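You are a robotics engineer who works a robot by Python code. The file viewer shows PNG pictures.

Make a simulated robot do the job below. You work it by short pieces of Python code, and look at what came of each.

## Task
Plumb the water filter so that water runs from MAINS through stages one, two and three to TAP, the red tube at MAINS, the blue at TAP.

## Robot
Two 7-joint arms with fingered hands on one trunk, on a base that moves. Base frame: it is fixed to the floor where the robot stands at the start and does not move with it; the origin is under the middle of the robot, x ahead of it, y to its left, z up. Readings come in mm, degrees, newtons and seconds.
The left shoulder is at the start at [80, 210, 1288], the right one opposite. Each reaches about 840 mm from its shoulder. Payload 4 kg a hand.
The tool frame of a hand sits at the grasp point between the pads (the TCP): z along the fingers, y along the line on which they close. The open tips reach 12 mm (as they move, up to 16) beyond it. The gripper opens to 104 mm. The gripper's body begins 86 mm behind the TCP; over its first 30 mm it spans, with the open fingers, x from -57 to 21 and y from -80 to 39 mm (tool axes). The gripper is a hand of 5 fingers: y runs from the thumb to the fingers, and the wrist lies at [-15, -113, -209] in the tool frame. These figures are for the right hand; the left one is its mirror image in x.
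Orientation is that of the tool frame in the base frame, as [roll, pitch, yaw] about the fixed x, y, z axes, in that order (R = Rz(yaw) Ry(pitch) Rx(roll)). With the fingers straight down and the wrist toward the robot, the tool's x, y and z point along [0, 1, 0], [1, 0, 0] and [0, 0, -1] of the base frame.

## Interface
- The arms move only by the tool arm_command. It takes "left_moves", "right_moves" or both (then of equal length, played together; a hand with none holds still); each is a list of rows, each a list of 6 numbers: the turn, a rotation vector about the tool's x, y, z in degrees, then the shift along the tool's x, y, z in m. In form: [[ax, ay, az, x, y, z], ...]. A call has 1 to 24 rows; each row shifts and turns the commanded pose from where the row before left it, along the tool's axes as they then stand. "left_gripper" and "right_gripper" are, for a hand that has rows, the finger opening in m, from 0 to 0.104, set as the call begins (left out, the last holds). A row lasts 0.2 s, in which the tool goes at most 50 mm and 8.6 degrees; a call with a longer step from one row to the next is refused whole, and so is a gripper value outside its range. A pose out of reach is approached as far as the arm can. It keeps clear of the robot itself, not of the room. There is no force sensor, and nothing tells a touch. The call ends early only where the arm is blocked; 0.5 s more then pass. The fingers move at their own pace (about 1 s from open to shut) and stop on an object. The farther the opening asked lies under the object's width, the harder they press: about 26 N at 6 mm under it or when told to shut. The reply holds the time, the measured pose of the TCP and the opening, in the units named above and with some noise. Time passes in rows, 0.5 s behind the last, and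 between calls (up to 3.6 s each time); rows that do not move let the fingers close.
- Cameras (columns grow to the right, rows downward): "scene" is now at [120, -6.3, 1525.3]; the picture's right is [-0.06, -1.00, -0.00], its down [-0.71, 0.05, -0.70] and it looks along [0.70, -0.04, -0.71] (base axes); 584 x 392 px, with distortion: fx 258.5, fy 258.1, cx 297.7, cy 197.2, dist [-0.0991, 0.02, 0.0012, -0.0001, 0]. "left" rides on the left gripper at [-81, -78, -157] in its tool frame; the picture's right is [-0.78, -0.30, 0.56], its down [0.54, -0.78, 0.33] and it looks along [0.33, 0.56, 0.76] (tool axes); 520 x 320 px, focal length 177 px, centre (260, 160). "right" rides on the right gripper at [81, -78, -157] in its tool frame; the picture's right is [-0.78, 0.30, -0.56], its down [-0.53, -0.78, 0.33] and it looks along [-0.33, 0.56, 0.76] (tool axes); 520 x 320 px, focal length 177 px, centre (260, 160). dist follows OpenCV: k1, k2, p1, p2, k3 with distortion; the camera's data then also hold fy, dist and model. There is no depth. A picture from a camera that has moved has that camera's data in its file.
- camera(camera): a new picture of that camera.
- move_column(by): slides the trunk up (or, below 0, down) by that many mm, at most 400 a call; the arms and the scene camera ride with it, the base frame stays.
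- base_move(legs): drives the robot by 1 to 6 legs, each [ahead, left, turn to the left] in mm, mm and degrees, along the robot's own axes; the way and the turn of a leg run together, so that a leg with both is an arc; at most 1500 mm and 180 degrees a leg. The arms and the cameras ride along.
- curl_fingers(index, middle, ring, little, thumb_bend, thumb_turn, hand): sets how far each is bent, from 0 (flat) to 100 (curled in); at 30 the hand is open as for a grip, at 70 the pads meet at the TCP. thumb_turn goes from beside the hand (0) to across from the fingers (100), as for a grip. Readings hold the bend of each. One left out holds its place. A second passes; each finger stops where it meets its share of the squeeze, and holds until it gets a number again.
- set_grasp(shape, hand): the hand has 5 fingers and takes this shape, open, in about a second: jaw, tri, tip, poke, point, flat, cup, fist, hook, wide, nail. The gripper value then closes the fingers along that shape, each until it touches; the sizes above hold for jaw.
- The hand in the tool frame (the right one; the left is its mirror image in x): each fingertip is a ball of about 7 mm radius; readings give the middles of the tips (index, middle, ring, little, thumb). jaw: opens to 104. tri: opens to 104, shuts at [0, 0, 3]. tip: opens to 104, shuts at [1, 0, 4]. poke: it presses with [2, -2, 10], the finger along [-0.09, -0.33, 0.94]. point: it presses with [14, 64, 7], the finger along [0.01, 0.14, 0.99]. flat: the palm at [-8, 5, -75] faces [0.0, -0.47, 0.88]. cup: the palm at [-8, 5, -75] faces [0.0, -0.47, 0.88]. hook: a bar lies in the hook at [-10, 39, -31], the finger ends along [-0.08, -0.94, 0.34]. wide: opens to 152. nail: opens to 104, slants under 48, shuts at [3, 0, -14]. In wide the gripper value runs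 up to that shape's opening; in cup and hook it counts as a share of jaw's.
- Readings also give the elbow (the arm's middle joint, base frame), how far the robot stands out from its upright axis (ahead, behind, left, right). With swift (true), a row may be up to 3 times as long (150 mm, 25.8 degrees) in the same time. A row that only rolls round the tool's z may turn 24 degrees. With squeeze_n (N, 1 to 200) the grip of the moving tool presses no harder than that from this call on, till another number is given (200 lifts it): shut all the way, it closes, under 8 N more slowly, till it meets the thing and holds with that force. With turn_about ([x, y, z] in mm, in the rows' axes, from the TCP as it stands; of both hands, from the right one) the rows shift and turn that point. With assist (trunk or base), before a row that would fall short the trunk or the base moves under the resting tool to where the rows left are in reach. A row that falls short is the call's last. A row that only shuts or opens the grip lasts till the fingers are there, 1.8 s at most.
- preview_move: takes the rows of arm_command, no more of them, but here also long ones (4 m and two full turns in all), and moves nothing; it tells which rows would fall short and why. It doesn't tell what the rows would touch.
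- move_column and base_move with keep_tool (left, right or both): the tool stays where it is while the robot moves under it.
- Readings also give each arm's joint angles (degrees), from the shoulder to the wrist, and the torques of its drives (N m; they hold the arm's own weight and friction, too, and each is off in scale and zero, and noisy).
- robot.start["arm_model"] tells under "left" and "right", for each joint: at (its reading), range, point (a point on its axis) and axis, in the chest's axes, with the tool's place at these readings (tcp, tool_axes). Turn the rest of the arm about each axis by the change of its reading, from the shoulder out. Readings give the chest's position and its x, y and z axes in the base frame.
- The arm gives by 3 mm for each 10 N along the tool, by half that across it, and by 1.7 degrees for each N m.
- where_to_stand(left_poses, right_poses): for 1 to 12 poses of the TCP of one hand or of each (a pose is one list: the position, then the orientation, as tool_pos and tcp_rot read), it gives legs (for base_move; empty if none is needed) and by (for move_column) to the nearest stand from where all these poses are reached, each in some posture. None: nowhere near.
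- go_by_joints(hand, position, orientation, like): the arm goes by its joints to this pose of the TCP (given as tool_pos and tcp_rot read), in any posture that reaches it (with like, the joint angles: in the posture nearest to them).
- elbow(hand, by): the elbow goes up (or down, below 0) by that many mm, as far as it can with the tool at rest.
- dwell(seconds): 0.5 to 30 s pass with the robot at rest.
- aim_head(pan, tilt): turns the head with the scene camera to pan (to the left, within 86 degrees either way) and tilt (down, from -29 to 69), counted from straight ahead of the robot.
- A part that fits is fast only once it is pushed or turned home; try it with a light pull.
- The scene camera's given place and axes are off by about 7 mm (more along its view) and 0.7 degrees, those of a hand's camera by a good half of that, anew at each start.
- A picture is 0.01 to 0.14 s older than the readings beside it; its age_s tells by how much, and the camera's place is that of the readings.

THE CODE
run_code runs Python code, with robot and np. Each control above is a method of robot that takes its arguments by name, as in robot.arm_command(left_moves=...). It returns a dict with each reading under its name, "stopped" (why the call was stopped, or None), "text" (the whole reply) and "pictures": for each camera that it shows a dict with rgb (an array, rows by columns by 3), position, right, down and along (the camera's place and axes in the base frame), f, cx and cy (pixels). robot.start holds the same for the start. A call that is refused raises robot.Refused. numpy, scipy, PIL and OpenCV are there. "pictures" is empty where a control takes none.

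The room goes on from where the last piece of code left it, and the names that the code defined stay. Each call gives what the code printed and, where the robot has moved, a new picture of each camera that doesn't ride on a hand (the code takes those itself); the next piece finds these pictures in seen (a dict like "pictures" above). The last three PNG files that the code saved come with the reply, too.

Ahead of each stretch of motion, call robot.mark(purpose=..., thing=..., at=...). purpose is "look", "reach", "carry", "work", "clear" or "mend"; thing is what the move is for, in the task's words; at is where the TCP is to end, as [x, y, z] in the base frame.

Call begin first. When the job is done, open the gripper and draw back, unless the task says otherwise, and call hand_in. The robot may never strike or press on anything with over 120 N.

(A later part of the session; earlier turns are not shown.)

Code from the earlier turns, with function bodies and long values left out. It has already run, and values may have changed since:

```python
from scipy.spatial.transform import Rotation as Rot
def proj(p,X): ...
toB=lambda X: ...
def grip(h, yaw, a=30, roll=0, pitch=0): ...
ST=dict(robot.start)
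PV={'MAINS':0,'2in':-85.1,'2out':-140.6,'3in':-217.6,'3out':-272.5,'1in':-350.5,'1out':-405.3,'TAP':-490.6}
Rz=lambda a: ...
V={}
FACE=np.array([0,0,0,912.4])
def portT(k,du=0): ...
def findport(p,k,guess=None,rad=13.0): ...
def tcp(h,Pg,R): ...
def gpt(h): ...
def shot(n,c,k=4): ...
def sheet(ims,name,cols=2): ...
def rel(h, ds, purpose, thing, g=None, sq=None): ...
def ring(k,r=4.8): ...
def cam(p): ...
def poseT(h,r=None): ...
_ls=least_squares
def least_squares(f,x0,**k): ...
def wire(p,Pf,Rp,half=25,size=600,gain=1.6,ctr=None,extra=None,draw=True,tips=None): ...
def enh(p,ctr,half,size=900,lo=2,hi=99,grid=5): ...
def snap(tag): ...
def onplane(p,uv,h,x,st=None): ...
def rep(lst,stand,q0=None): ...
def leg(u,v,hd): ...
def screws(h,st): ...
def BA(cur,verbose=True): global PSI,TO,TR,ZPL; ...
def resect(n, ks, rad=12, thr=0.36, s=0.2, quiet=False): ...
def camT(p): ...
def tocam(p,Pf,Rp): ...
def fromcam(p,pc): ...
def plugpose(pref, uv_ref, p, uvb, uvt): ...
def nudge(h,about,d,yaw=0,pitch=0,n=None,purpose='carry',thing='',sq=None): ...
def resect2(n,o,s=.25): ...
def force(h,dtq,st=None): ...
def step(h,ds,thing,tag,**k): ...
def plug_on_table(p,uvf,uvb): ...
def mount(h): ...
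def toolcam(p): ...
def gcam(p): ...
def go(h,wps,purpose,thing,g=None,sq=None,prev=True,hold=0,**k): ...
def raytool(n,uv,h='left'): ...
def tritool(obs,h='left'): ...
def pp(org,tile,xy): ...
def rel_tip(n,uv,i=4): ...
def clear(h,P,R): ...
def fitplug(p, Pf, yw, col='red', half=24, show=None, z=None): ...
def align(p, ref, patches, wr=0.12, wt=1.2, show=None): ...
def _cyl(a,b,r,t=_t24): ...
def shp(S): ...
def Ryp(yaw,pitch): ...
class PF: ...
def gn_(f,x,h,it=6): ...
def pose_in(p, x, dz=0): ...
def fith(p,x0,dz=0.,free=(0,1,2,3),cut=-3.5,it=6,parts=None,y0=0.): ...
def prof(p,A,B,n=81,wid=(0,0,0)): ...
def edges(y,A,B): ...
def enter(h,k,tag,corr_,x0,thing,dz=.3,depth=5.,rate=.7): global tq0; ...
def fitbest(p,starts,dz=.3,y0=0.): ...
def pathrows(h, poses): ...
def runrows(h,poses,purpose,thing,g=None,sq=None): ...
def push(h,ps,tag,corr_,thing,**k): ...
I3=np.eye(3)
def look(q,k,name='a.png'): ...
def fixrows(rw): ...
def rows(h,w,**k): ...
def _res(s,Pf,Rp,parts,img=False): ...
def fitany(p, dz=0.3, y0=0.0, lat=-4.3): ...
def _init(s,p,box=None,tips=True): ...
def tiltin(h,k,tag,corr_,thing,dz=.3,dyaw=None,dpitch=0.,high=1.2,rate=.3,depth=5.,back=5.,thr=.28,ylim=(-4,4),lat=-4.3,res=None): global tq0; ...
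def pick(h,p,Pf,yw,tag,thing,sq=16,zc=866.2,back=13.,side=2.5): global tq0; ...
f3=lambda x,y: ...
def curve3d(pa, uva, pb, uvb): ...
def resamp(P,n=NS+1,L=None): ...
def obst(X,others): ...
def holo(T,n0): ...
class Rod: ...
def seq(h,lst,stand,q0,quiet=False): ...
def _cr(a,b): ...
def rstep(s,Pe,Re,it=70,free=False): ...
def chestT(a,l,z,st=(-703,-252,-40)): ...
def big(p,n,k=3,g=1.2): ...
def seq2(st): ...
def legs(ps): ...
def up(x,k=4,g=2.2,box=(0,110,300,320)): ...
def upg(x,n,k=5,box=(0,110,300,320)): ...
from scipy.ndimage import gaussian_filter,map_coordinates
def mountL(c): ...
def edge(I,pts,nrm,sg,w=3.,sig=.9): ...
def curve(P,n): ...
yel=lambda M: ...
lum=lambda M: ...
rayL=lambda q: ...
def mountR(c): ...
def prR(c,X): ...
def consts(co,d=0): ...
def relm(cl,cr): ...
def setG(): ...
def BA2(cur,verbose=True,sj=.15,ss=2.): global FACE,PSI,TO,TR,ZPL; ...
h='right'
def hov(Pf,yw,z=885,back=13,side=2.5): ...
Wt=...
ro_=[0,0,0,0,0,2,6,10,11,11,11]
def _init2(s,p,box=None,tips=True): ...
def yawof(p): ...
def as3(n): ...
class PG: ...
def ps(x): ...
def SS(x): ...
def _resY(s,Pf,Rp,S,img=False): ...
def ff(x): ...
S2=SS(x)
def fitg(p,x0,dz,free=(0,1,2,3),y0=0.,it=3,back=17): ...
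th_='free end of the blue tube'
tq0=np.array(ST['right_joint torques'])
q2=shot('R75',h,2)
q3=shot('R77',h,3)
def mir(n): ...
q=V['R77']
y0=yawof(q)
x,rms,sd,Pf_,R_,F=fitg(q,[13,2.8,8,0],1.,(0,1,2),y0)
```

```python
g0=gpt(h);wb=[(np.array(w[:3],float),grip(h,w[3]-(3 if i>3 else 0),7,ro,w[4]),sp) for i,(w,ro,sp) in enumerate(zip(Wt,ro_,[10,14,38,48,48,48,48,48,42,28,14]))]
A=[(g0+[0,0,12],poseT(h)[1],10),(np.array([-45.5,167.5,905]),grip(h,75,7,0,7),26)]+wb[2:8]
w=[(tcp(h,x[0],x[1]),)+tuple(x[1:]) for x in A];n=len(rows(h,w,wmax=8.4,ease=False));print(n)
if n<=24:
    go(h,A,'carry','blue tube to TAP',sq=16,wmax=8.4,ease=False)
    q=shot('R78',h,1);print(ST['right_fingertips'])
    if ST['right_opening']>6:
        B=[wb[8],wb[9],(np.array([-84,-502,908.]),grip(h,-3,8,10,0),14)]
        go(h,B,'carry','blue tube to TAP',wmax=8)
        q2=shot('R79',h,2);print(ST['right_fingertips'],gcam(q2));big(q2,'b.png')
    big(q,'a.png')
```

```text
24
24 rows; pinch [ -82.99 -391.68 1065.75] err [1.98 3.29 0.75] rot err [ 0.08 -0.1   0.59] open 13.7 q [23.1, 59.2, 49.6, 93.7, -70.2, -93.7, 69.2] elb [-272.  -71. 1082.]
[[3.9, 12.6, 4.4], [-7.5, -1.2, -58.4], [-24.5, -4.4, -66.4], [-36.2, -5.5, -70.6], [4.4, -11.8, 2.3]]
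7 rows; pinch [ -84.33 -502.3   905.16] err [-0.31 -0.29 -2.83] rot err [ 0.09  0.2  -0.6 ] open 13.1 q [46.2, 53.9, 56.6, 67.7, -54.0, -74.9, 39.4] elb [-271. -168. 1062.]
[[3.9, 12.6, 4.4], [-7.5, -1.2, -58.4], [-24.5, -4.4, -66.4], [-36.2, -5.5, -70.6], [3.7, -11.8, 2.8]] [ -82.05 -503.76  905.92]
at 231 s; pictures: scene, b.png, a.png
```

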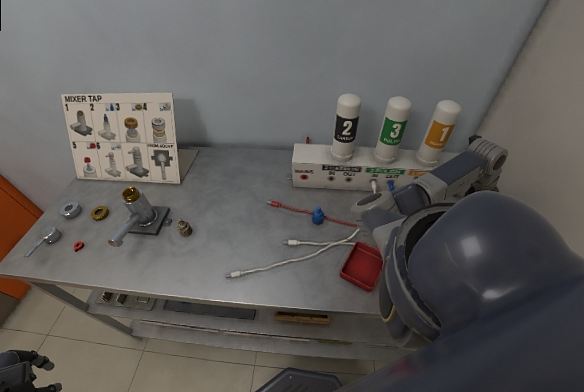

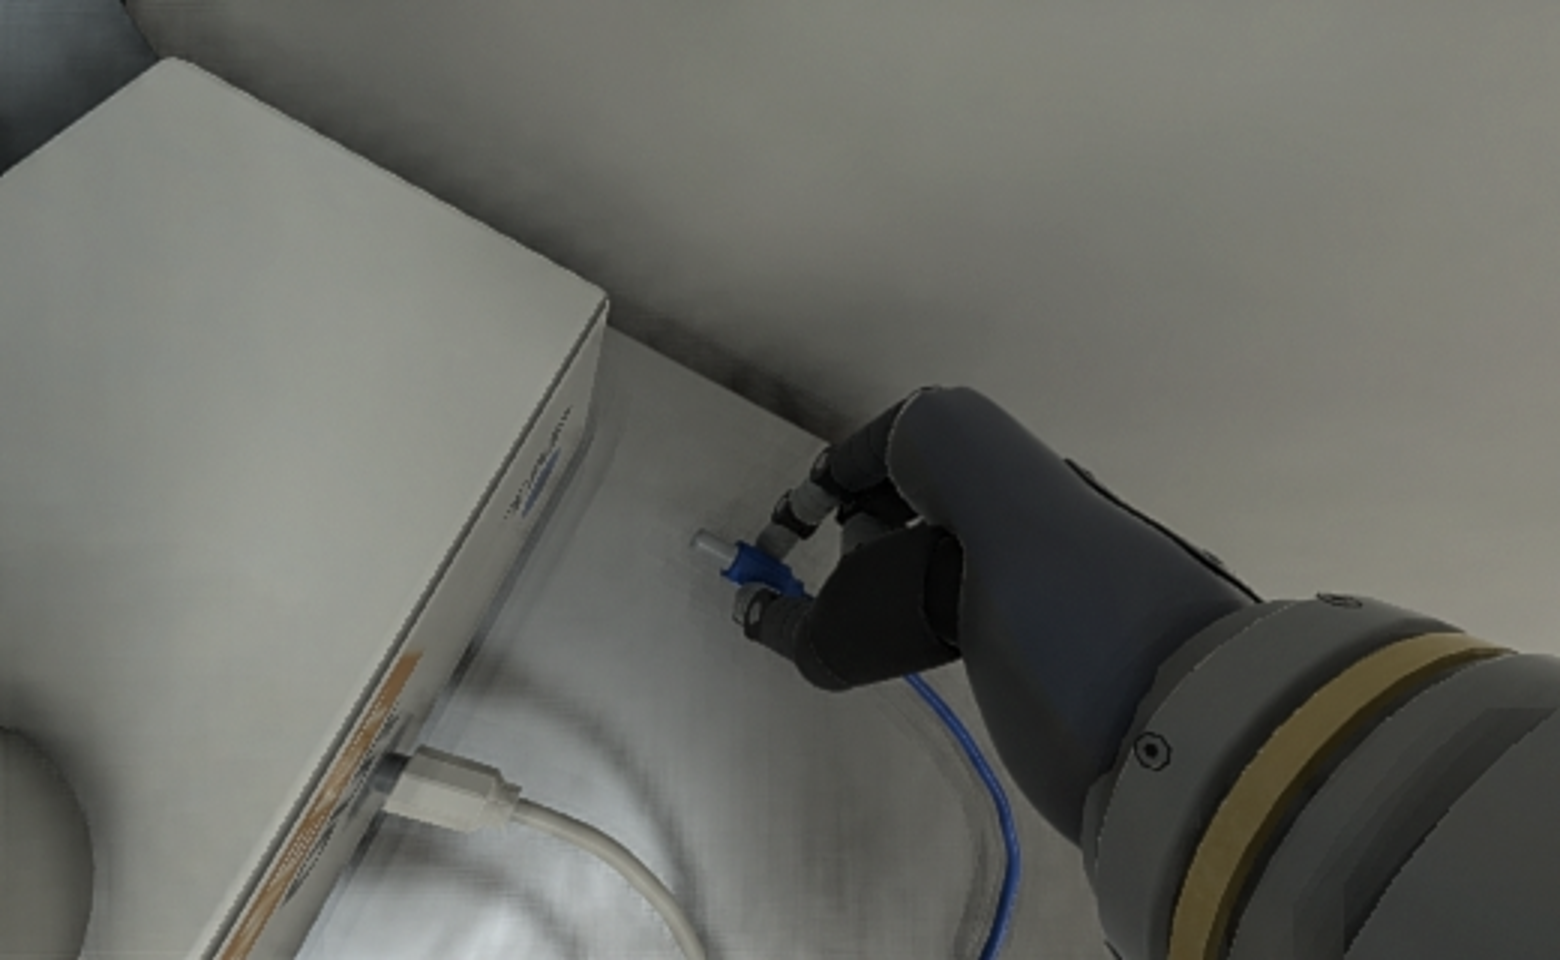

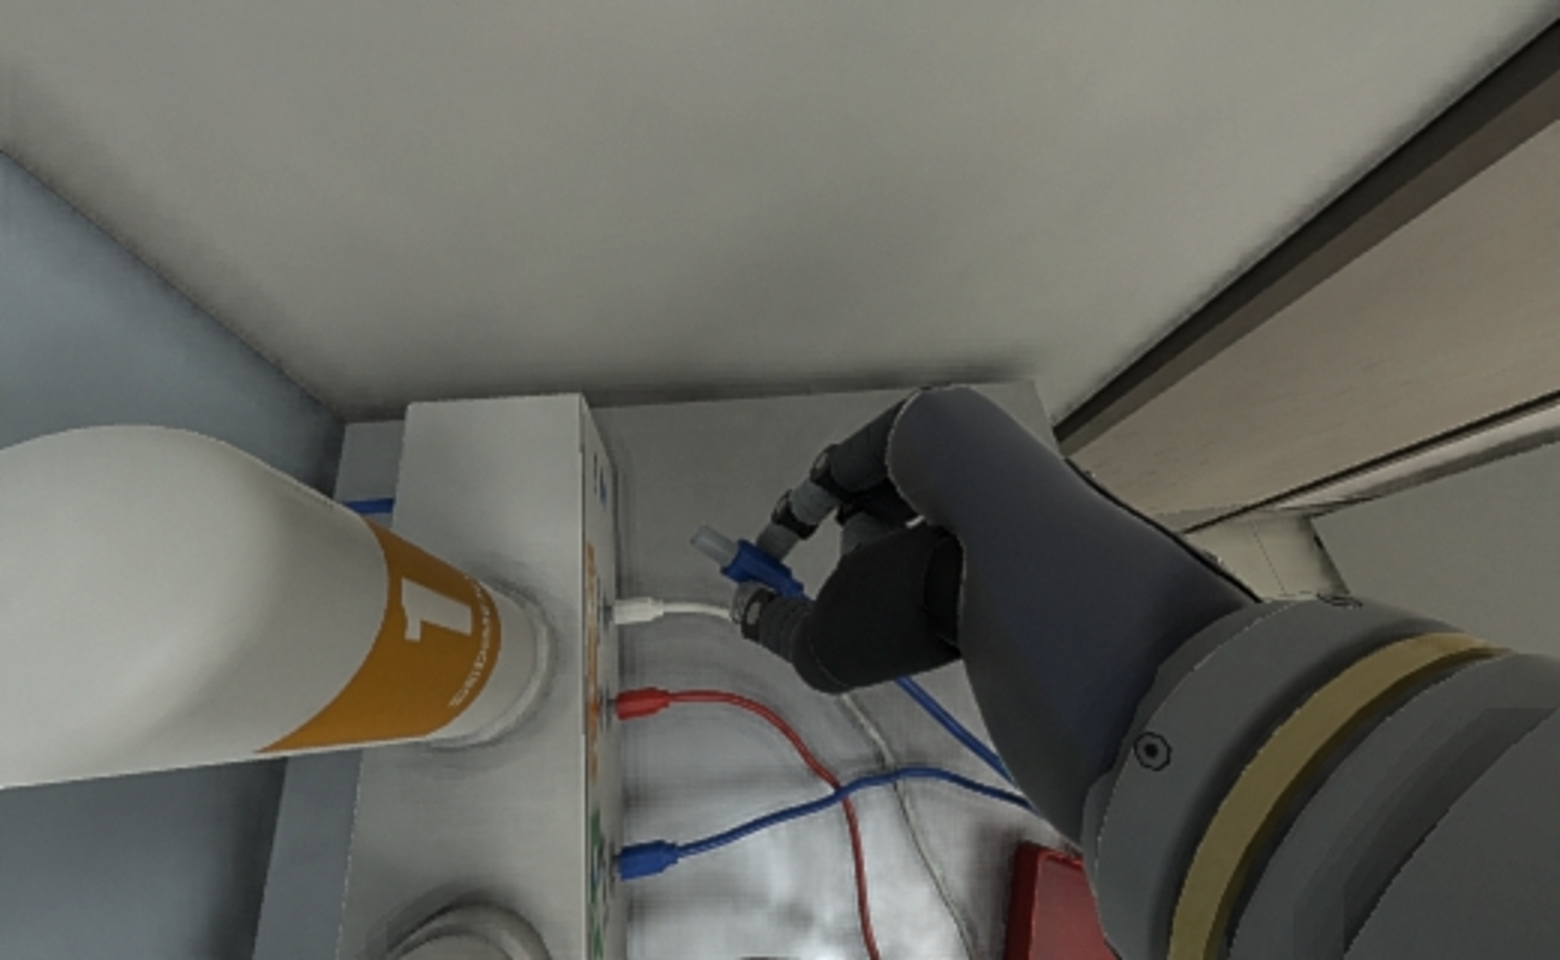

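```python
p=V['R79'];print(yawof(p),camT(p)[0])
res_=[]
for pt in(-8,-4,0,4,8,12,16,20):
    x,rms,sd,Pf_,R_,F=fitg(p,[15+pt*.15,2.,0+pt*.4,pt],1.3,(0,1,2),0.,it=2);res_.append((x,rms,Pf_,R_,F));print(x,round(rms,4),Pf_+R_[:,0]*S2['Ls'])
x,rms,Pf_,R_,F=min(res_,key=lambda r:r[1])
c=cam(p);print(proj(c,toB(portT('TAP'))),proj(c,toB(portT('1out'))))
sheet([enh(p,(250,188),30,600)]+F.ims+[enh(p,(180,160),25,600),wire(p,np.array([-6,PV['TAP'],FACE[3]]),Rz(0),half=25,ctr=(180,160),extra=[ring('TAP'),ring('TAP',11)]),wire(p,np.array([-6,PV['1out'],FACE[3]]),Rz(0),half=36,extra=[ring('1out'),ring('1out',11)])],'a.png',3)
```

```text
-4.917807887974536 [ -19.37 -456.87 1092.89]
[14.18  1.77 -6.39 -8.  ] 0.1158 [ -52.07 -505.34  902.98]
[14.59  1.14 -3.34 -4.  ] 0.1118 [ -51.3  -504.41  905.06]
[15.21  1.27 -2.16  0.  ] 0.1083 [ -50.58 -503.68  907.22]
[15.89  1.03  0.34  4.  ] 0.1106 [ -49.96 -502.54  909.46]
[16.79  0.79  2.21  8.  ] 0.1163 [ -49.32 -501.71  911.82]
[18.02  1.27  2.44 12.  ] 0.1345 [ -48.52 -501.07  914.35]
[19.23  1.27  3.94 16.  ] 0.1404 [ -47.99 -500.14  917.  ]
[20.57  0.7   8.15 20.  ] 0.1507 [ -47.76 -498.15  919.82]
[182.13 162.39] [128.94 257.7 ]
at 231 s; pictures: a.png
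```

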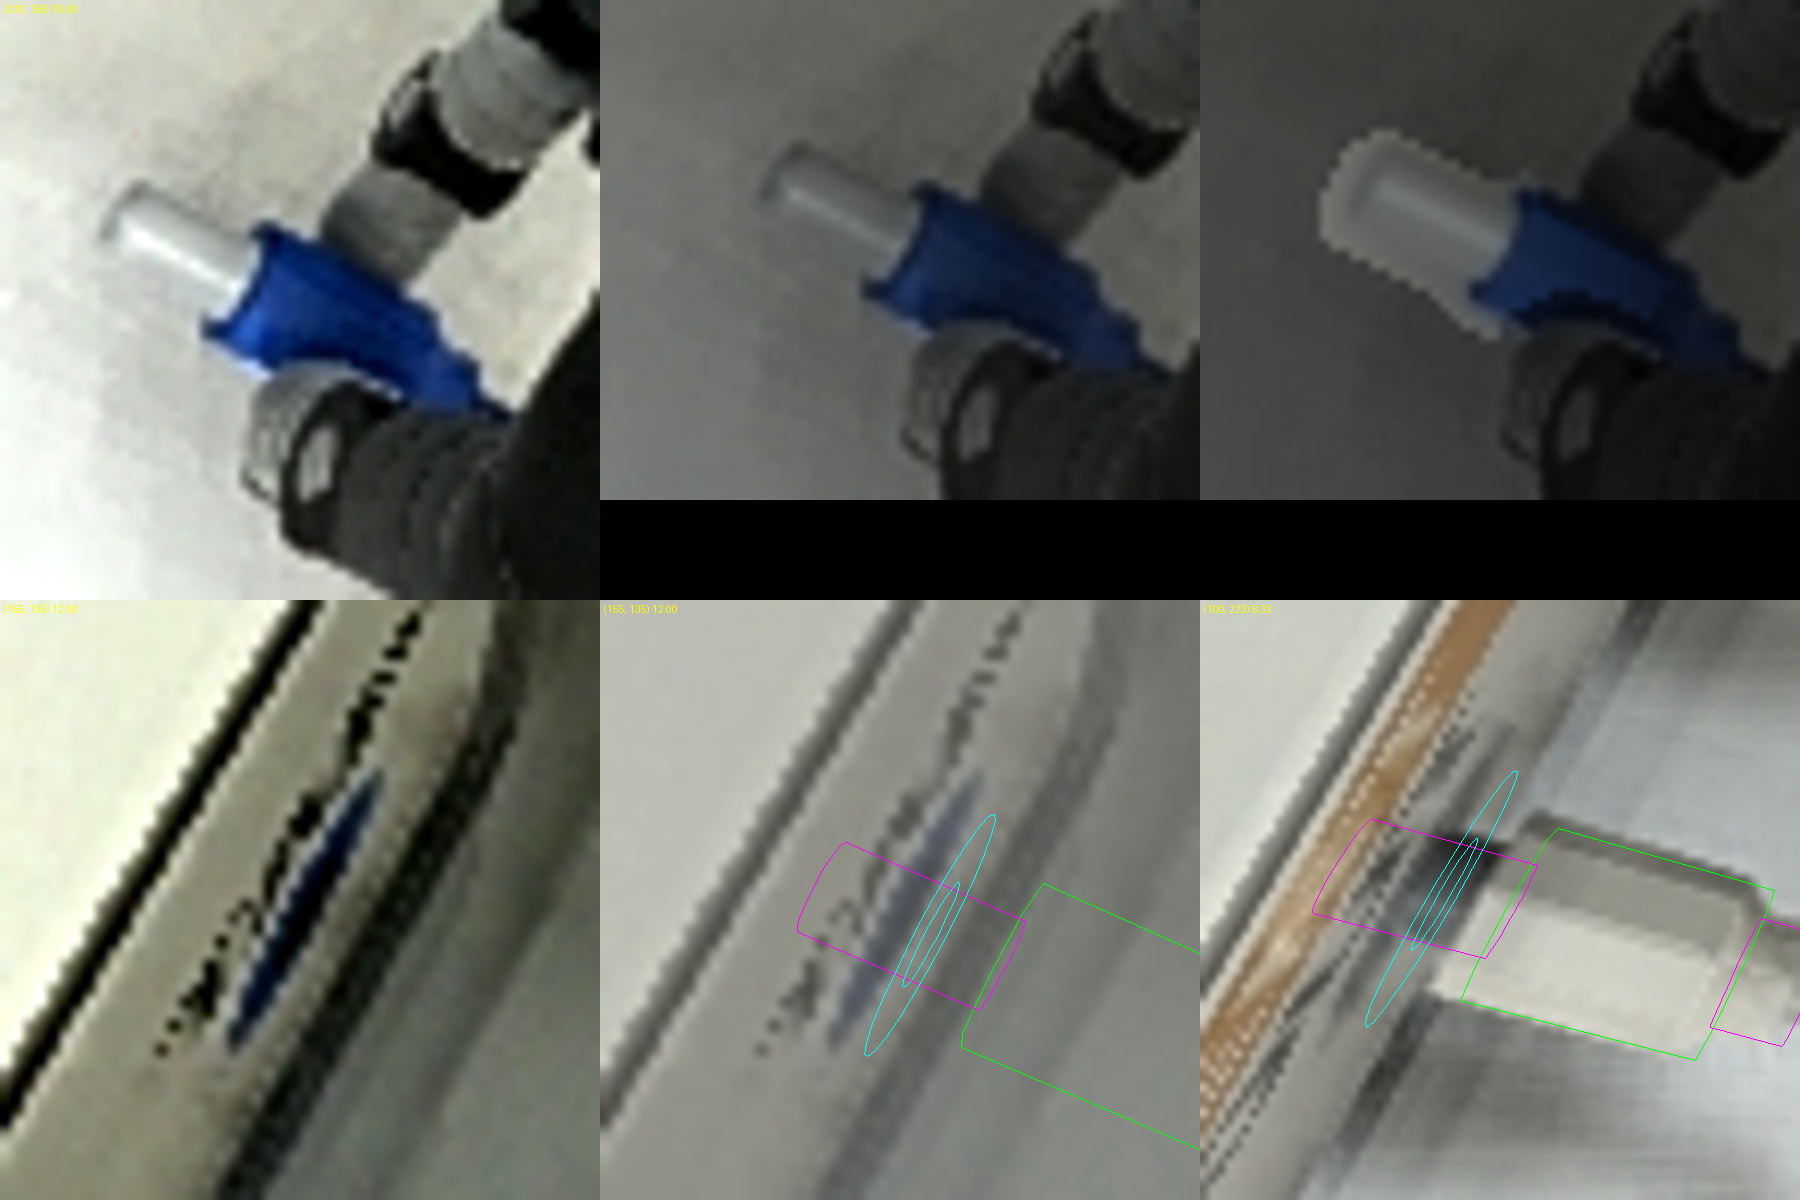

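```python
def seated(p,k,free=(0,1,2),x0=(-6,0,0,0),half=None):
    c=cam(p);ctr=proj(c,toB(portT(k,-14)));sc=np.linalg.norm(proj(c,toB(portT(k,-24)))-ctr)/10
    F=PG(p,ctr,(int(24*sc)+6,int(19*sc)+6));x0=np.array(x0,float);free=list(free)
    def ps(v):
        x=x0.copy();x[free]=v;R_=Ryp(x[2],x[3]);return portT(k)+[0,x[1],0]+R_[:,0]*x[0],R_
    v=x0[free]
    for it in range(4):
        S=dict(S2,Ls=max(1.,-ps(v)[0][0]),ch=.01);F.setmask(*ps(v),S,back=22*sc,tips=False,dil=7 if it<2 else 5);F.w&=F.al<3*sc
        v,rms,sd=gn_(lambda v:F.res(*ps(v),S),v,np.array([.3,.3,1,1.5])[free],3)
    F.ims=F.pair(*ps(v),S,k=int(600/F.I.shape[1]));return v,rms,sd,ps(v),F
p=V['R79'];p.pop('fit',None);p['e']=np.zeros(6)
r=findport(p,'TAP',guess=(180,160.5),rad=12);print(r)
v,rms,sd,(Pw,Rw),F=seated(p,'1out',x0=(-3.5,-.8,0,0));print(v,rms,sd);ims=F.ims
p8=V['R78'];print(findport(p8,'TAP'),proj(cam(p8),toB(portT('TAP'))))
for k in('1out','1in','3out'):
    v8,rms,sd,_,F=seated(p8,k,x0=(-5,0,0,0));print(k,v8,rms,sd);ims+=F.ims
sheet([i.resize((450,450)) for i in ims],'a.png',4)
# sub-pixel centre of the blue collar
a=p['rgb'].astype(float);yy,xx=np.mgrid[145:178,168:194];m=np.clip((a[...,2]-a[...,0])[145:178,168:194]+8,0,None);print((m*xx).sum()/m.sum(),(m*yy).sum()/m.sum())
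```

```text
(array([179.56, 160.97]), np.float64(0.5520227601887909))
[-3.47  2.04  6.73] 0.1962798527366161 [0.06 0.05 0.25]
(array([202.34, 162.73]), np.float64(0.858075031030639)) [201.8  162.33]
1out [-2.89 -1.37 -2.45] 0.1030937293972969 [0.33 0.16 0.59]
1in [-4.19  1.69  8.38] 0.15487098586394557 [0.63 0.31 0.88]
3out [-2.15 -0.66  0.44] 0.13139682384461082 [0.3  0.1  0.37]
181.98292682926828 162.35432372505542
at 231 s; pictures: a.png
```

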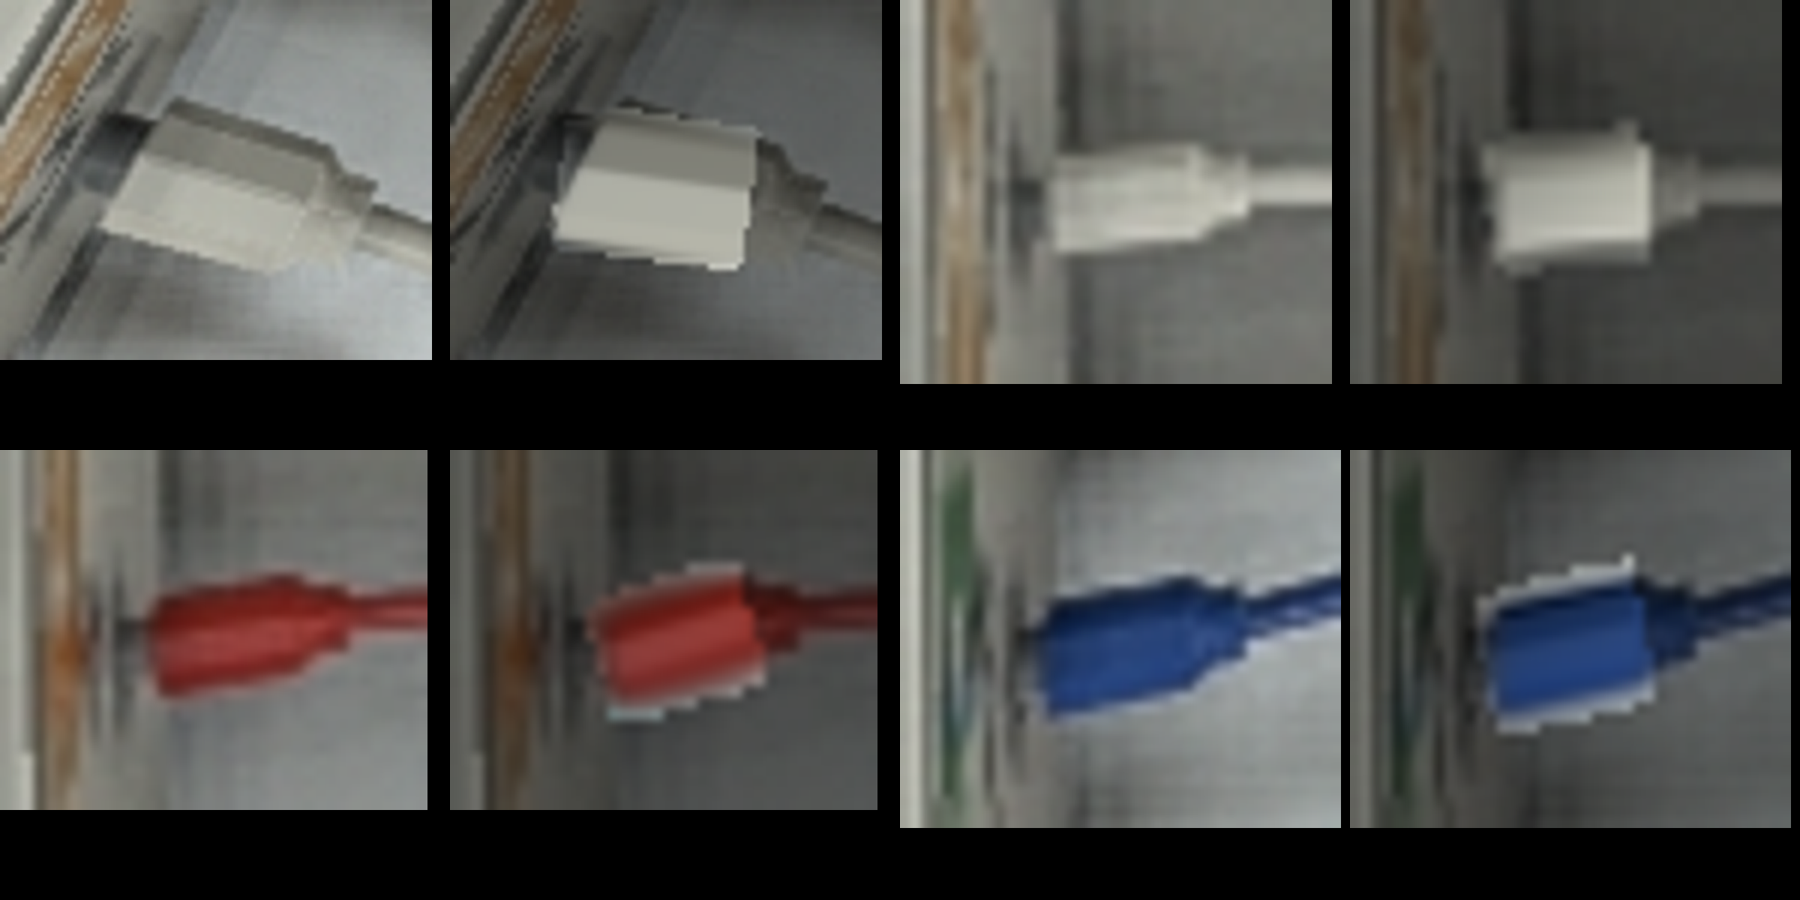

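```python
def midline(p,k,us=(-10,-13,-16,-19,-22),half=10.5):
    # apparent lateral place of a seated plug from its two side edges
    c=cam(p);g=gaussian_filter(p['rgb'].astype(float),(.5,.5,0));t=np.arange(-half,half+.01,.1);prof=[]
    for u in us:
        uv=proj(c,toB(portT(k,u)+np.outer(t,[0,1,0])));prof.append(np.array([map_coordinates(g[...,i],[uv[:,1],uv[:,0]],order=3,mode='nearest') for i in range(3)]).T)
    out=[]
    for pr in prof:
        d=np.linalg.norm(np.gradient(pr,axis=0),axis=1);a=(t<-5)&(t>-9.5);b=(t>5)&(t<9.5);out.append((t[a][d[a].argmax()],t[b][d[b].argmax()]))
    return np.array(out)
p=V['R79'];p.pop('fit',None);p['e']=np.zeros(6)
m=midline(p,'1out');print(m.T,m.mean(1))
for k in('1out','1in','3out'): m8=midline(p8,k);print(k,m8.T.round(1).tolist(),m8.mean(1).round(2))
sheet([enh(p,(150,262),30,900,lo=1,hi=99.5),enh(p,(195,105),22,900)],'a.png',2)
```

```text
[[-8.3 -8.3 -8.3 -8.3 -8.2]
 [ 8.1  8.1  8.1  8.1  8.2]] [-0.1 -0.1 -0.1 -0.1 -0. ]
1out [[-8.0, -8.1, -8.8, -8.7, -8.4], [7.0, 6.4, 6.3, 6.6, 6.9]] [-0.5  -0.85 -1.25 -1.05 -0.75]
1in [[-9.3, -9.0, -8.7, -9.0, -9.3], [5.8, 6.0, 6.3, 5.9, 5.8]] [-1.75 -1.5  -1.2  -1.55 -1.75]
3out [[-8.6, -8.5, -8.0, -8.0, -8.3], [6.6, 6.6, 7.0, 6.6, 6.8]] [-1.   -0.95 -0.5  -0.7  -0.75]
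at 231 s; pictures: a.png
```

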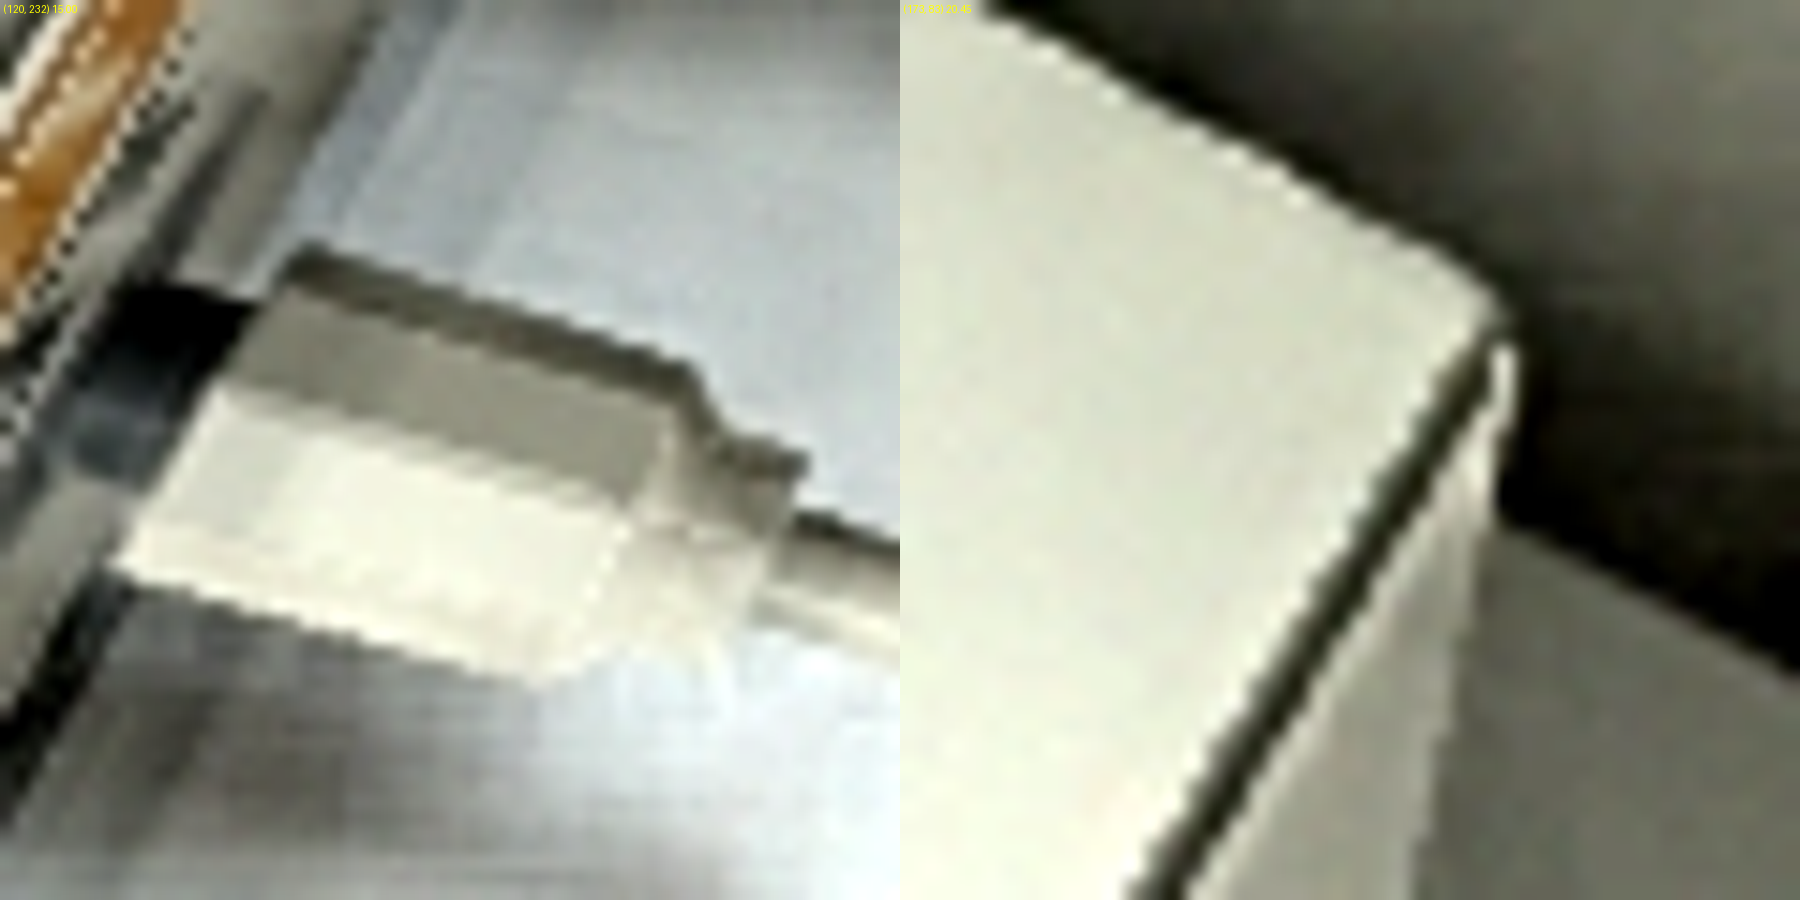

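```python
p=V['R79']
def fe(e):
    p['e']=e;p.pop('fit',None);c=cam(p);return np.r_[(proj(c,toB(portT('TAP')))-[180.05,160.45])/.2,(proj(c,toB(portT('1out',-14)))-W1)[1]/.5,e/np.array([.2]*3+[.9]*3)]
p['e']=np.zeros(6);p.pop('fit',None);g_raw=gcam(p);W1=proj(cam(p),toB(portT('1out',-14)+[2.7,-.1,0]))
o_=_ls(fe,np.zeros(6));fe(o_.x);print(o_.x,gcam(p),gcam(p)-g_raw)
x,rms,sd,Pf_,R_,F=fitg(p,[15.5,1.2,-1,2.5],.6,(0,1,2),0.,it=2);T=Pf_+R_[:,0]*S2['Ls'];Q=gcam(p);print(x,rms,'tip',T)
M=Ryp(1.,8.);arm=M@(T-Q);H=portT('TAP');d1=np.array([-4.5,H[1],H[2]+2.])-arm-Q;print(d1,clear(h,Q+d1,M@poseT(h)[1]))
ps_=[(d1*[a,b,b],Ryp(1.*b,8*b)) for a,b in((.18,.25),(.5,.65),(.78,.95),(.95,1),(1,1))]
assert np.linalg.norm(d1)<56
tq0=np.array(ST['right_joint torques'])
runrows(h,ps_,'carry','blue tube to TAP');q=shot('R80',h,3);print(gcam(q),gpt(h),'want',Q+d1,ST['right_opening'],ST['right_fingertips']);big(q,'a.png')
```

```text
[-0.16  0.2  -0.07  0.83  1.21  1.  ] [ -84.41 -503.07  905.25] [-2.36  0.69 -0.66]
[15.34  1.33 -2.64  2.5 ] 0.10582108473324744 tip [ -52.84 -503.19  907.23]
[48.93  3.12 -1.58] 35.0
[ -35.37 -499.88  902.88] [ -36.96 -499.29  903.66] want [ -35.48 -499.95  903.67] 13.1 [[3.9, 12.6, 4.4], [-7.5, -1.2, -58.4], [-24.5, -4.4, -66.4], [-36.2, -5.5, -70.6], [3.7, -12.3, 1.8]]
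at 232 s; pictures: scene, a.png
```

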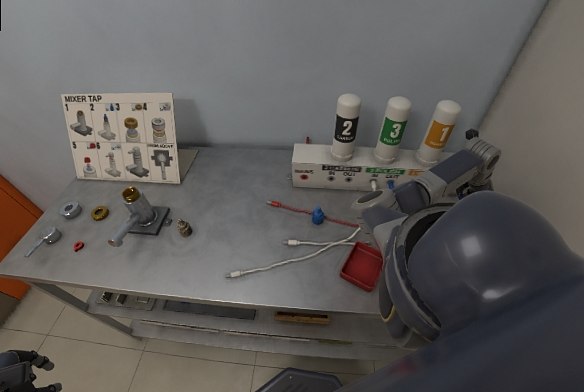

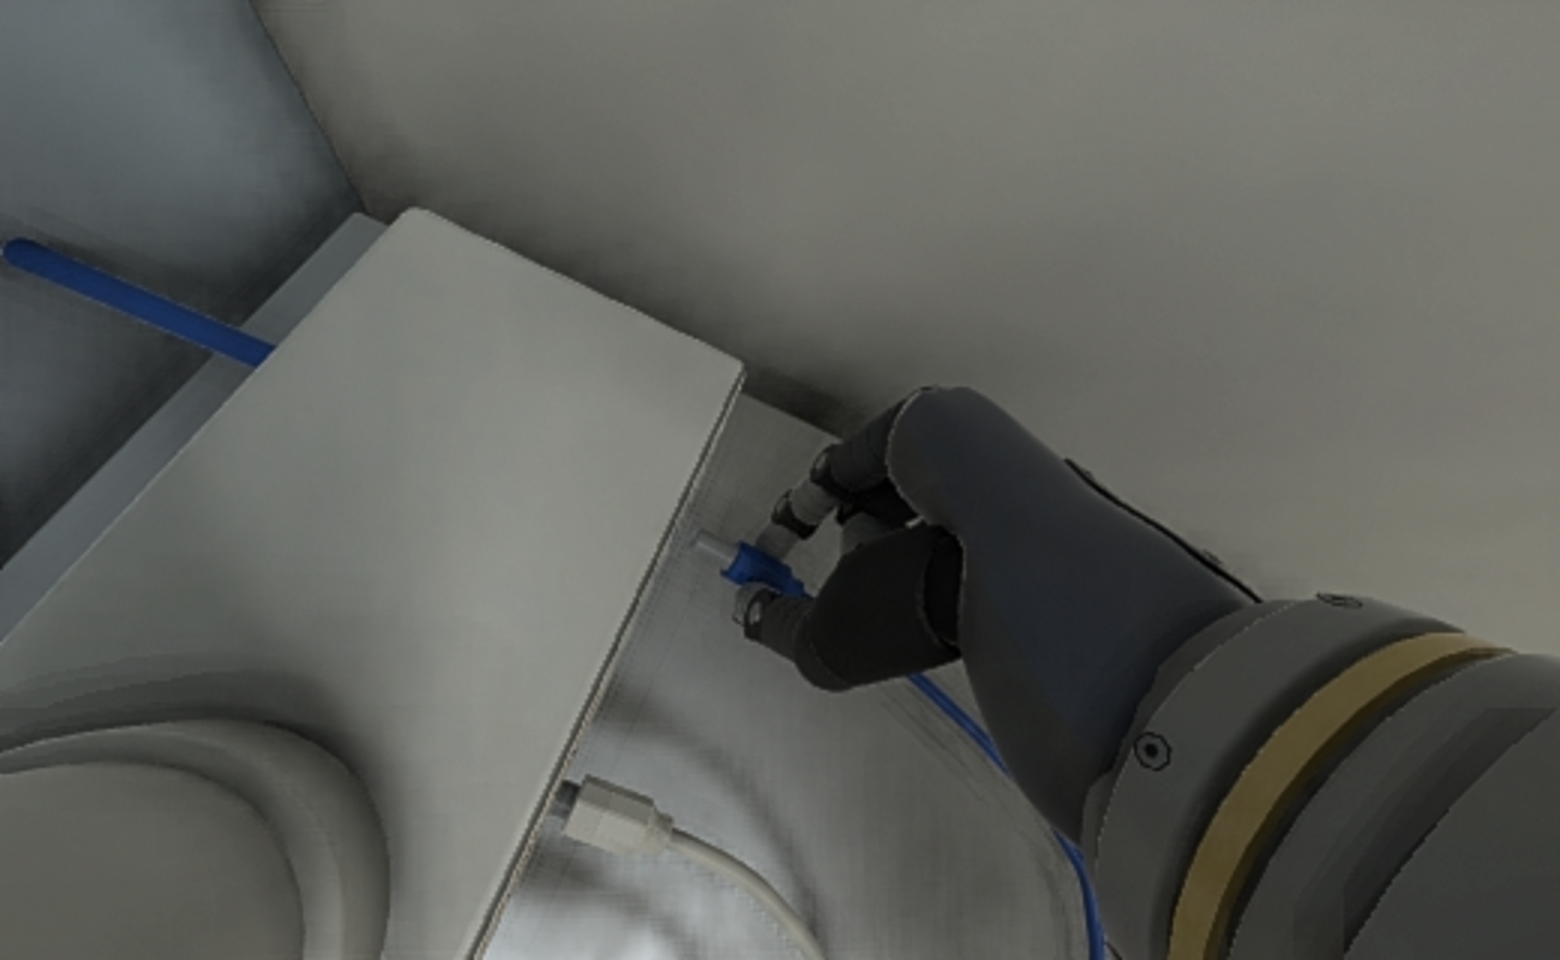

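```python
def eoff(p,X,d,w=4.,sig=.7):
    c=cam(p);g=gaussian_filter(p['rgb'].astype(float),(sig,sig,0));t=np.arange(-w,w+.01,.05);uv=proj(c,toB(np.array(X,float)+np.outer(t,d)))
    pr=np.array([map_coordinates(g[...,i],[uv[:,1],uv[:,0]],order=3,mode='nearest') for i in range(3)]).T;k=np.linalg.norm(np.gradient(pr,axis=0),axis=1).argmax();return t[k],uv[k]
zt=968.8;ey=[0,1,0];ex=[1,0,0];w1=portT('1out')
FE=[((u,-539,zt),ey,5) for u in(12,25,40,55,70,85)]+[((100,v,zt),ex,8) for v in(-530,-523,-516)]+[(w1+[u,s*8.2,0],ey,2.5) for u in(-10,-14,-18,-21) for s in(-1,1)]+[(w1+[-6,v,5],ex,3) for v in(-2,0,2)]
p=V['R79'];q=V['R80'];q.pop('fit',None);q['e']=np.zeros(6)
o1=[eoff(p,*f) for f in FE];print(np.round([o[0] for o in o1],1))
FE2=[(np.array(f[0])+np.array(f[1])*o[0],f[1],2.5) for f,o in zip(FE,o1)]
o2=[eoff(q,*f) for f in FE2];print(np.round([o[0] for o in o2],1))
def locate(q,FE2,o2,sr=.2,st=.9):
    def f(e):
        q['e']=e;c=cam(q);out=[]
        for (X,d,_),(t,uv) in zip(FE2,o2):
            l=np.cross(d,[0,0,1.]);a,b=proj(c,toB([X,X+l]));n_=np.array([a[1]-b[1],b[0]-a[0]]);out.append((uv-a)@n_/np.linalg.norm(n_)/.3)
        return np.r_[out,e/np.array([sr]*3+[st]*3)]
    o=least_squares(f,np.zeros(6),loss='soft_l1',diff_step=None,x_scale=1);f(o.x);return o
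o_=locate(q,FE2,o2);print(o_.x,np.round(o_.fun*.3,1),gcam(q))
for pt in(6,10.5,15):
    x,rms,sd,Pf_,R_,F=fitg(q,[15.3,1.3,-1.5,pt],.9,(0,1,2),0.,it=2);print(x,round(rms,4),'tip-port',Pf_+R_[:,0]*S2['Ls']-portT('TAP'))
sheet([enh(p,(246,186),24,800),enh(q,(246,186),24,800)],'a.png',2)
```

```text
[ 2.4  2.4  2.5  2.7  2.7  2.9 -4.7 -4.6 -4.7  0.2  0.1  0.3  0.   0.3  0.2  0.4  0.3  0.5  0.3  0.3]
[ 0.1  0.4 -0.  -0.2 -0.1 -0.1  2.1  2.2  2.1 -0.3 -0.4 -0.1 -0.3 -0.2 -0.4 -0.1 -0.4  1.2  1.1  1.1]
[-0.37  0.24  0.12  0.65 -0.3   0.33] [-0.3 -0.5 -0.1  0.2  0.   0.1 -0.  -0.1 -0.1  0.1  0.3 -0.2  0.1 -0.1  0.1 -0.2  0.1  0.1  0.1  0.1 -0.6  0.4  0.2  0.2 -0.1  0.1] [ -37.08 -499.56  902.84]
[14.8   2.16 -4.83  6.  ] 0.116 tip-port [-6.28 -0.48 -1.04]
[15.39  1.82 -2.68 10.5 ] 0.1099 tip-port [-5.98  0.32  1.49]
[16.07  1.73 -1.27 15.  ] 0.1077 tip-port [-5.84  1.    4.09]
at 232 s; pictures: a.png
```

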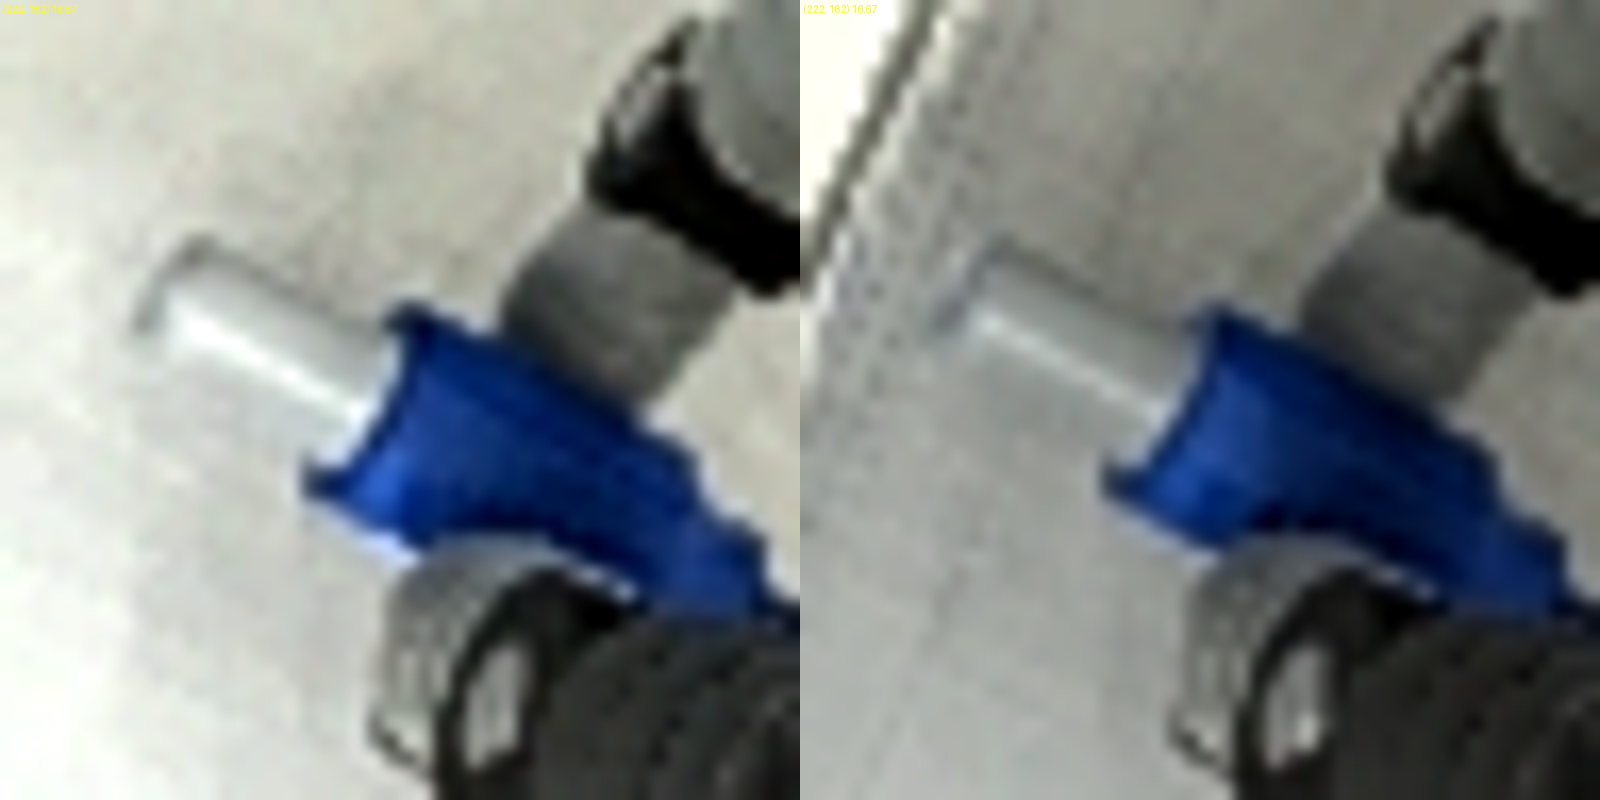

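```python
def enter(h,k,T,Q,tag,thing,dz=.5,hi=2.,lo=-1.8,slope=.27,depth=5.,back=7.,dyaw=0.,pre=True):
    global tq0
    H=portT(k);arm=T-Q;at=lambda u,z:np.array([u,H[1]+slope*z,H[2]+z])-T
    lev=arm[2]-dz;Lh=np.linalg.norm(arm[[0,2]])-arm[0]
    ps=([(at(-2.5,hi),I3)] if pre else [])+[(at(-.3,hi),I3),(at(1.2,hi-.4),I3),(at(2,(hi+lo)/2),I3),(at(2.5,lo),I3)]
    e=at(2.5,0);lat=np.radians(dyaw)*-np.hypot(*arm[:2])
    for s in(.25,.6,1.): ps.append((e+[(depth-2.5-Lh)*s,lat*s,lev*s],Ryp(dyaw*s,-back*s)))
    return ps
print(Ryp(0,5)[:,0], 'earlier code used Ryp(dyaw,dpitch+back*s)')
x,rms,sd,Pf_,R_,F=fitg(q,[15.3,1.3,-1.5,10.5],.9,(0,1,2),0.,it=2);T=Pf_+R_[:,0]*S2['Ls'];Q=gcam(q)
for d,M in enter(h,'TAP',T,Q,'',''): print(d,np.degrees(Rot.from_matrix(M).as_rotvec()))
for n in('L56','L56b','L57','L58','L62','L62b','L63','L64'):
    P,R=poseT('left',V[n]['st']);print(n,np.degrees(np.arcsin(-R[2,0])).round(1),end='; ')
for a in(16,12,8,0): print(a,clear(h,np.array([-17,-500,908.]),grip(h,-2,a,10)))
```

```text
[1.   0.   0.09] earlier code used Ryp(dyaw,dpitch+back*s)
[3.48 0.22 0.51] [0. 0. 0.]
[5.68 0.22 0.51] [0. 0. 0.]
[7.18 0.11 0.11] [0. 0. 0.]
[ 7.98 -0.3  -1.39] [0. 0. 0.]
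[ 8.48 -0.81 -3.29] [0. 0. 0.]
[ 8.92 -0.32  0.06] [0.   1.75 0.  ]
[ 9.55 -0.32  2.22] [0.  4.2 0. ]
[10.27 -0.32  4.69] [0. 7. 0.]
L56 7.7; L56b 14.5; L57 21.5; L58 21.3; L62 7.9; L62b 13.6; L63 21.8; L64 21.8; 16 23.8
12 18.9
8 16.2
0 17.9
at 232 s; pictures: none, as the robot has not moved
```

```python
th_='blue tube into TAP'
ps_=enter(h,'TAP',T,Q,'','',back=0)
tq0=np.array(ST['right_joint torques']);Q80=Q.copy();g80=gpt(h)
runrows(h,ps_,'work',th_);q=shot('R81',h,3)
print('asked',ps_[-1][0],'got',gpt(h)-g80,gcam(q),'F',force(h,np.array(ST['right_joint torques'])-tq0)[0],ST['right_fingertips'],ST['right_opening'])
FE3=[(X,d,3.) for X,d,_ in FE2];o2=[eoff(q,*f) for f in FE3];o_=locate(q,FE3,o2);print(o_.x,np.round(o_.fun*.3,1),gcam(q))
sheet([enh(q,(246,186),26,800),wire(q,portT('TAP',-11),Rz(0),half=26,size=800,gain=1.8,ctr=(246,186),extra=[ring('TAP')])],'a.png',2)
```

```text
asked [10.27 -0.32  4.69] got [11.31 -1.51  5.  ] [ -24.08 -501.25  908.55] F [0.42 0.68 2.47] [[3.9, 12.6, 4.4], [-7.5, -1.2, -58.4], [-24.5, -4.4, -66.4], [-36.2, -5.5, -70.6], [1.3, -12.2, 2.2]] 13.1
[-0.    0.12 -0.42  1.09  1.3   1.3 ] [-0.1  0.2  0.3  0.1 -0.2 -0.  -0.   0.   0.1 -0.  -0.  -0.   0.1 -0.   0.6 -0.  -2.3  0.1 -0.2 -0.  -0.   0.2 -0.6  0.4  0.4  0.4] [ -26.37 -501.2   907.39]
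at 234 s; pictures: scene, a.png
```

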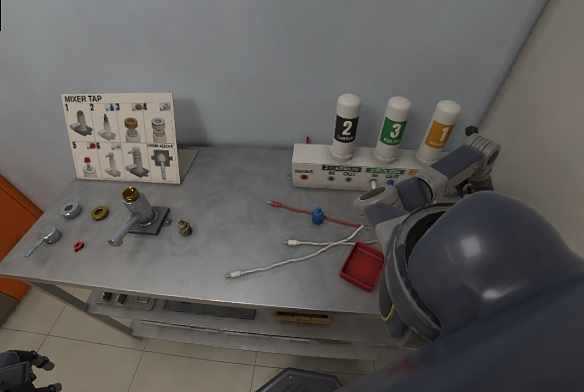

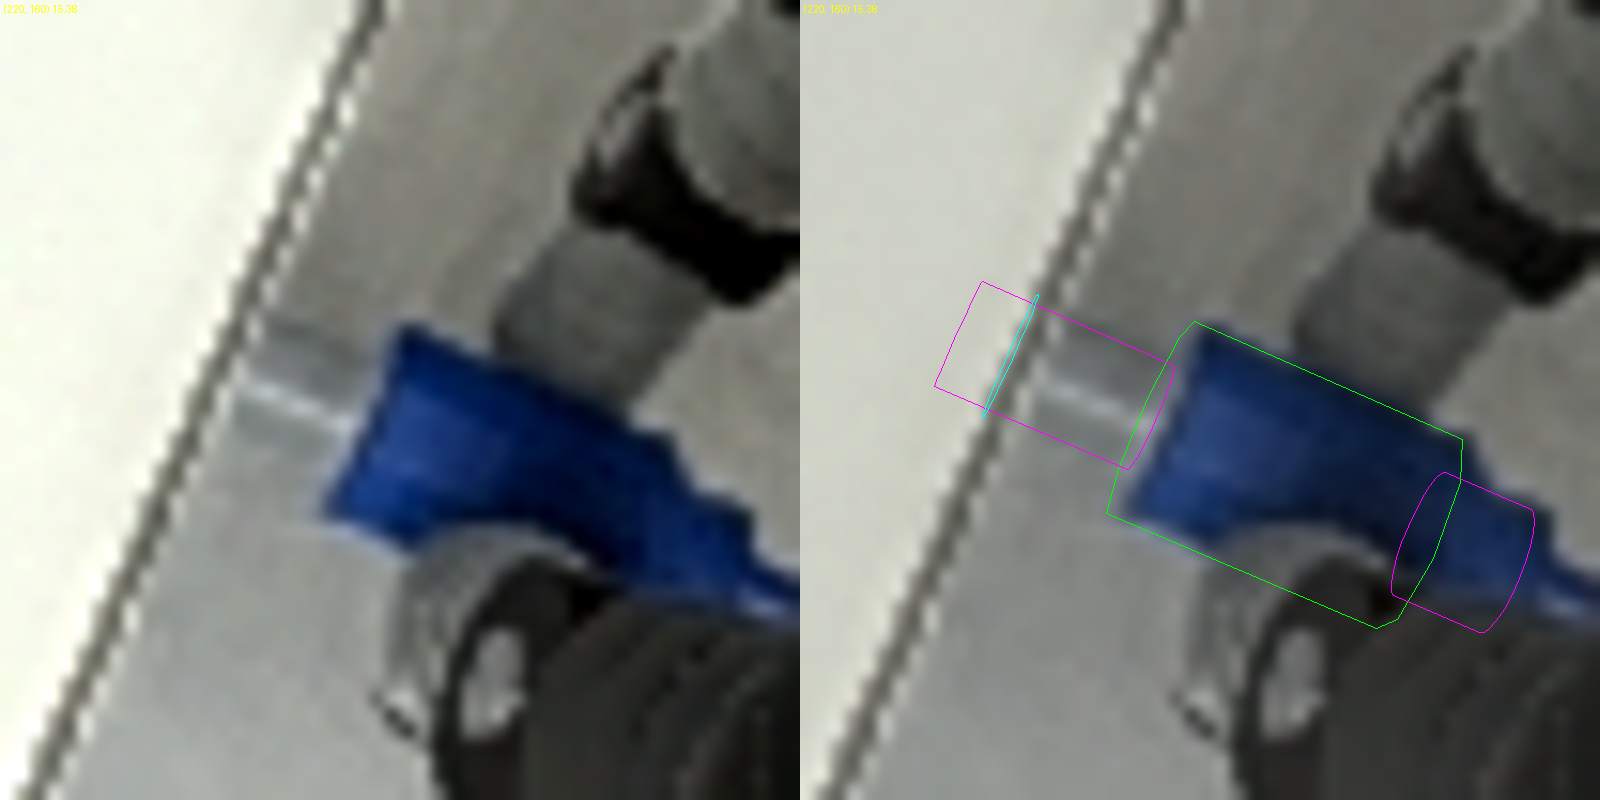

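```python
def after(tag,k,FE=None,u=-6):
    q=shot(tag,h,3)
    print(tag,'g',gpt(h),gcam(q),'F',force(h,np.array(ST['right_joint torques'])-tq0)[0],ST['right_fingertips'][0],ST['right_fingertips'][4],ST['right_opening'])
    if FE is not None:
        o2=[eoff(q,*f) for f in FE];o_=locate(q,FE,o2);print(' located',gcam(q))
    sheet([enh(q,(246,186),26,800),wire(q,portT(k,u),Rz(0),half=26,size=800,gain=1.8,ctr=(246,186),extra=[ring(k)])],'a.png',2);return q
runrows(h,[((3,0,-.4),Ryp(0,1.5)),((6,0,-.6),Ryp(0,3)),((8.5,0,-.6),Ryp(0,4)),((10,0,-.6),Ryp(0,4))],'work',th_)
q=after('R82','TAP',FE3)
```

```text
R82 g [ -18.56 -501.33  909.75] [ -15.42 -501.64  910.44] F [5.44 0.67 1.43] [2.8, 13.1, 3.9] [1.6, -11.0, 1.9] 13.2
 located [ -16.41 -502.05  910.99]
at 236 s; pictures: scene, a.png
```

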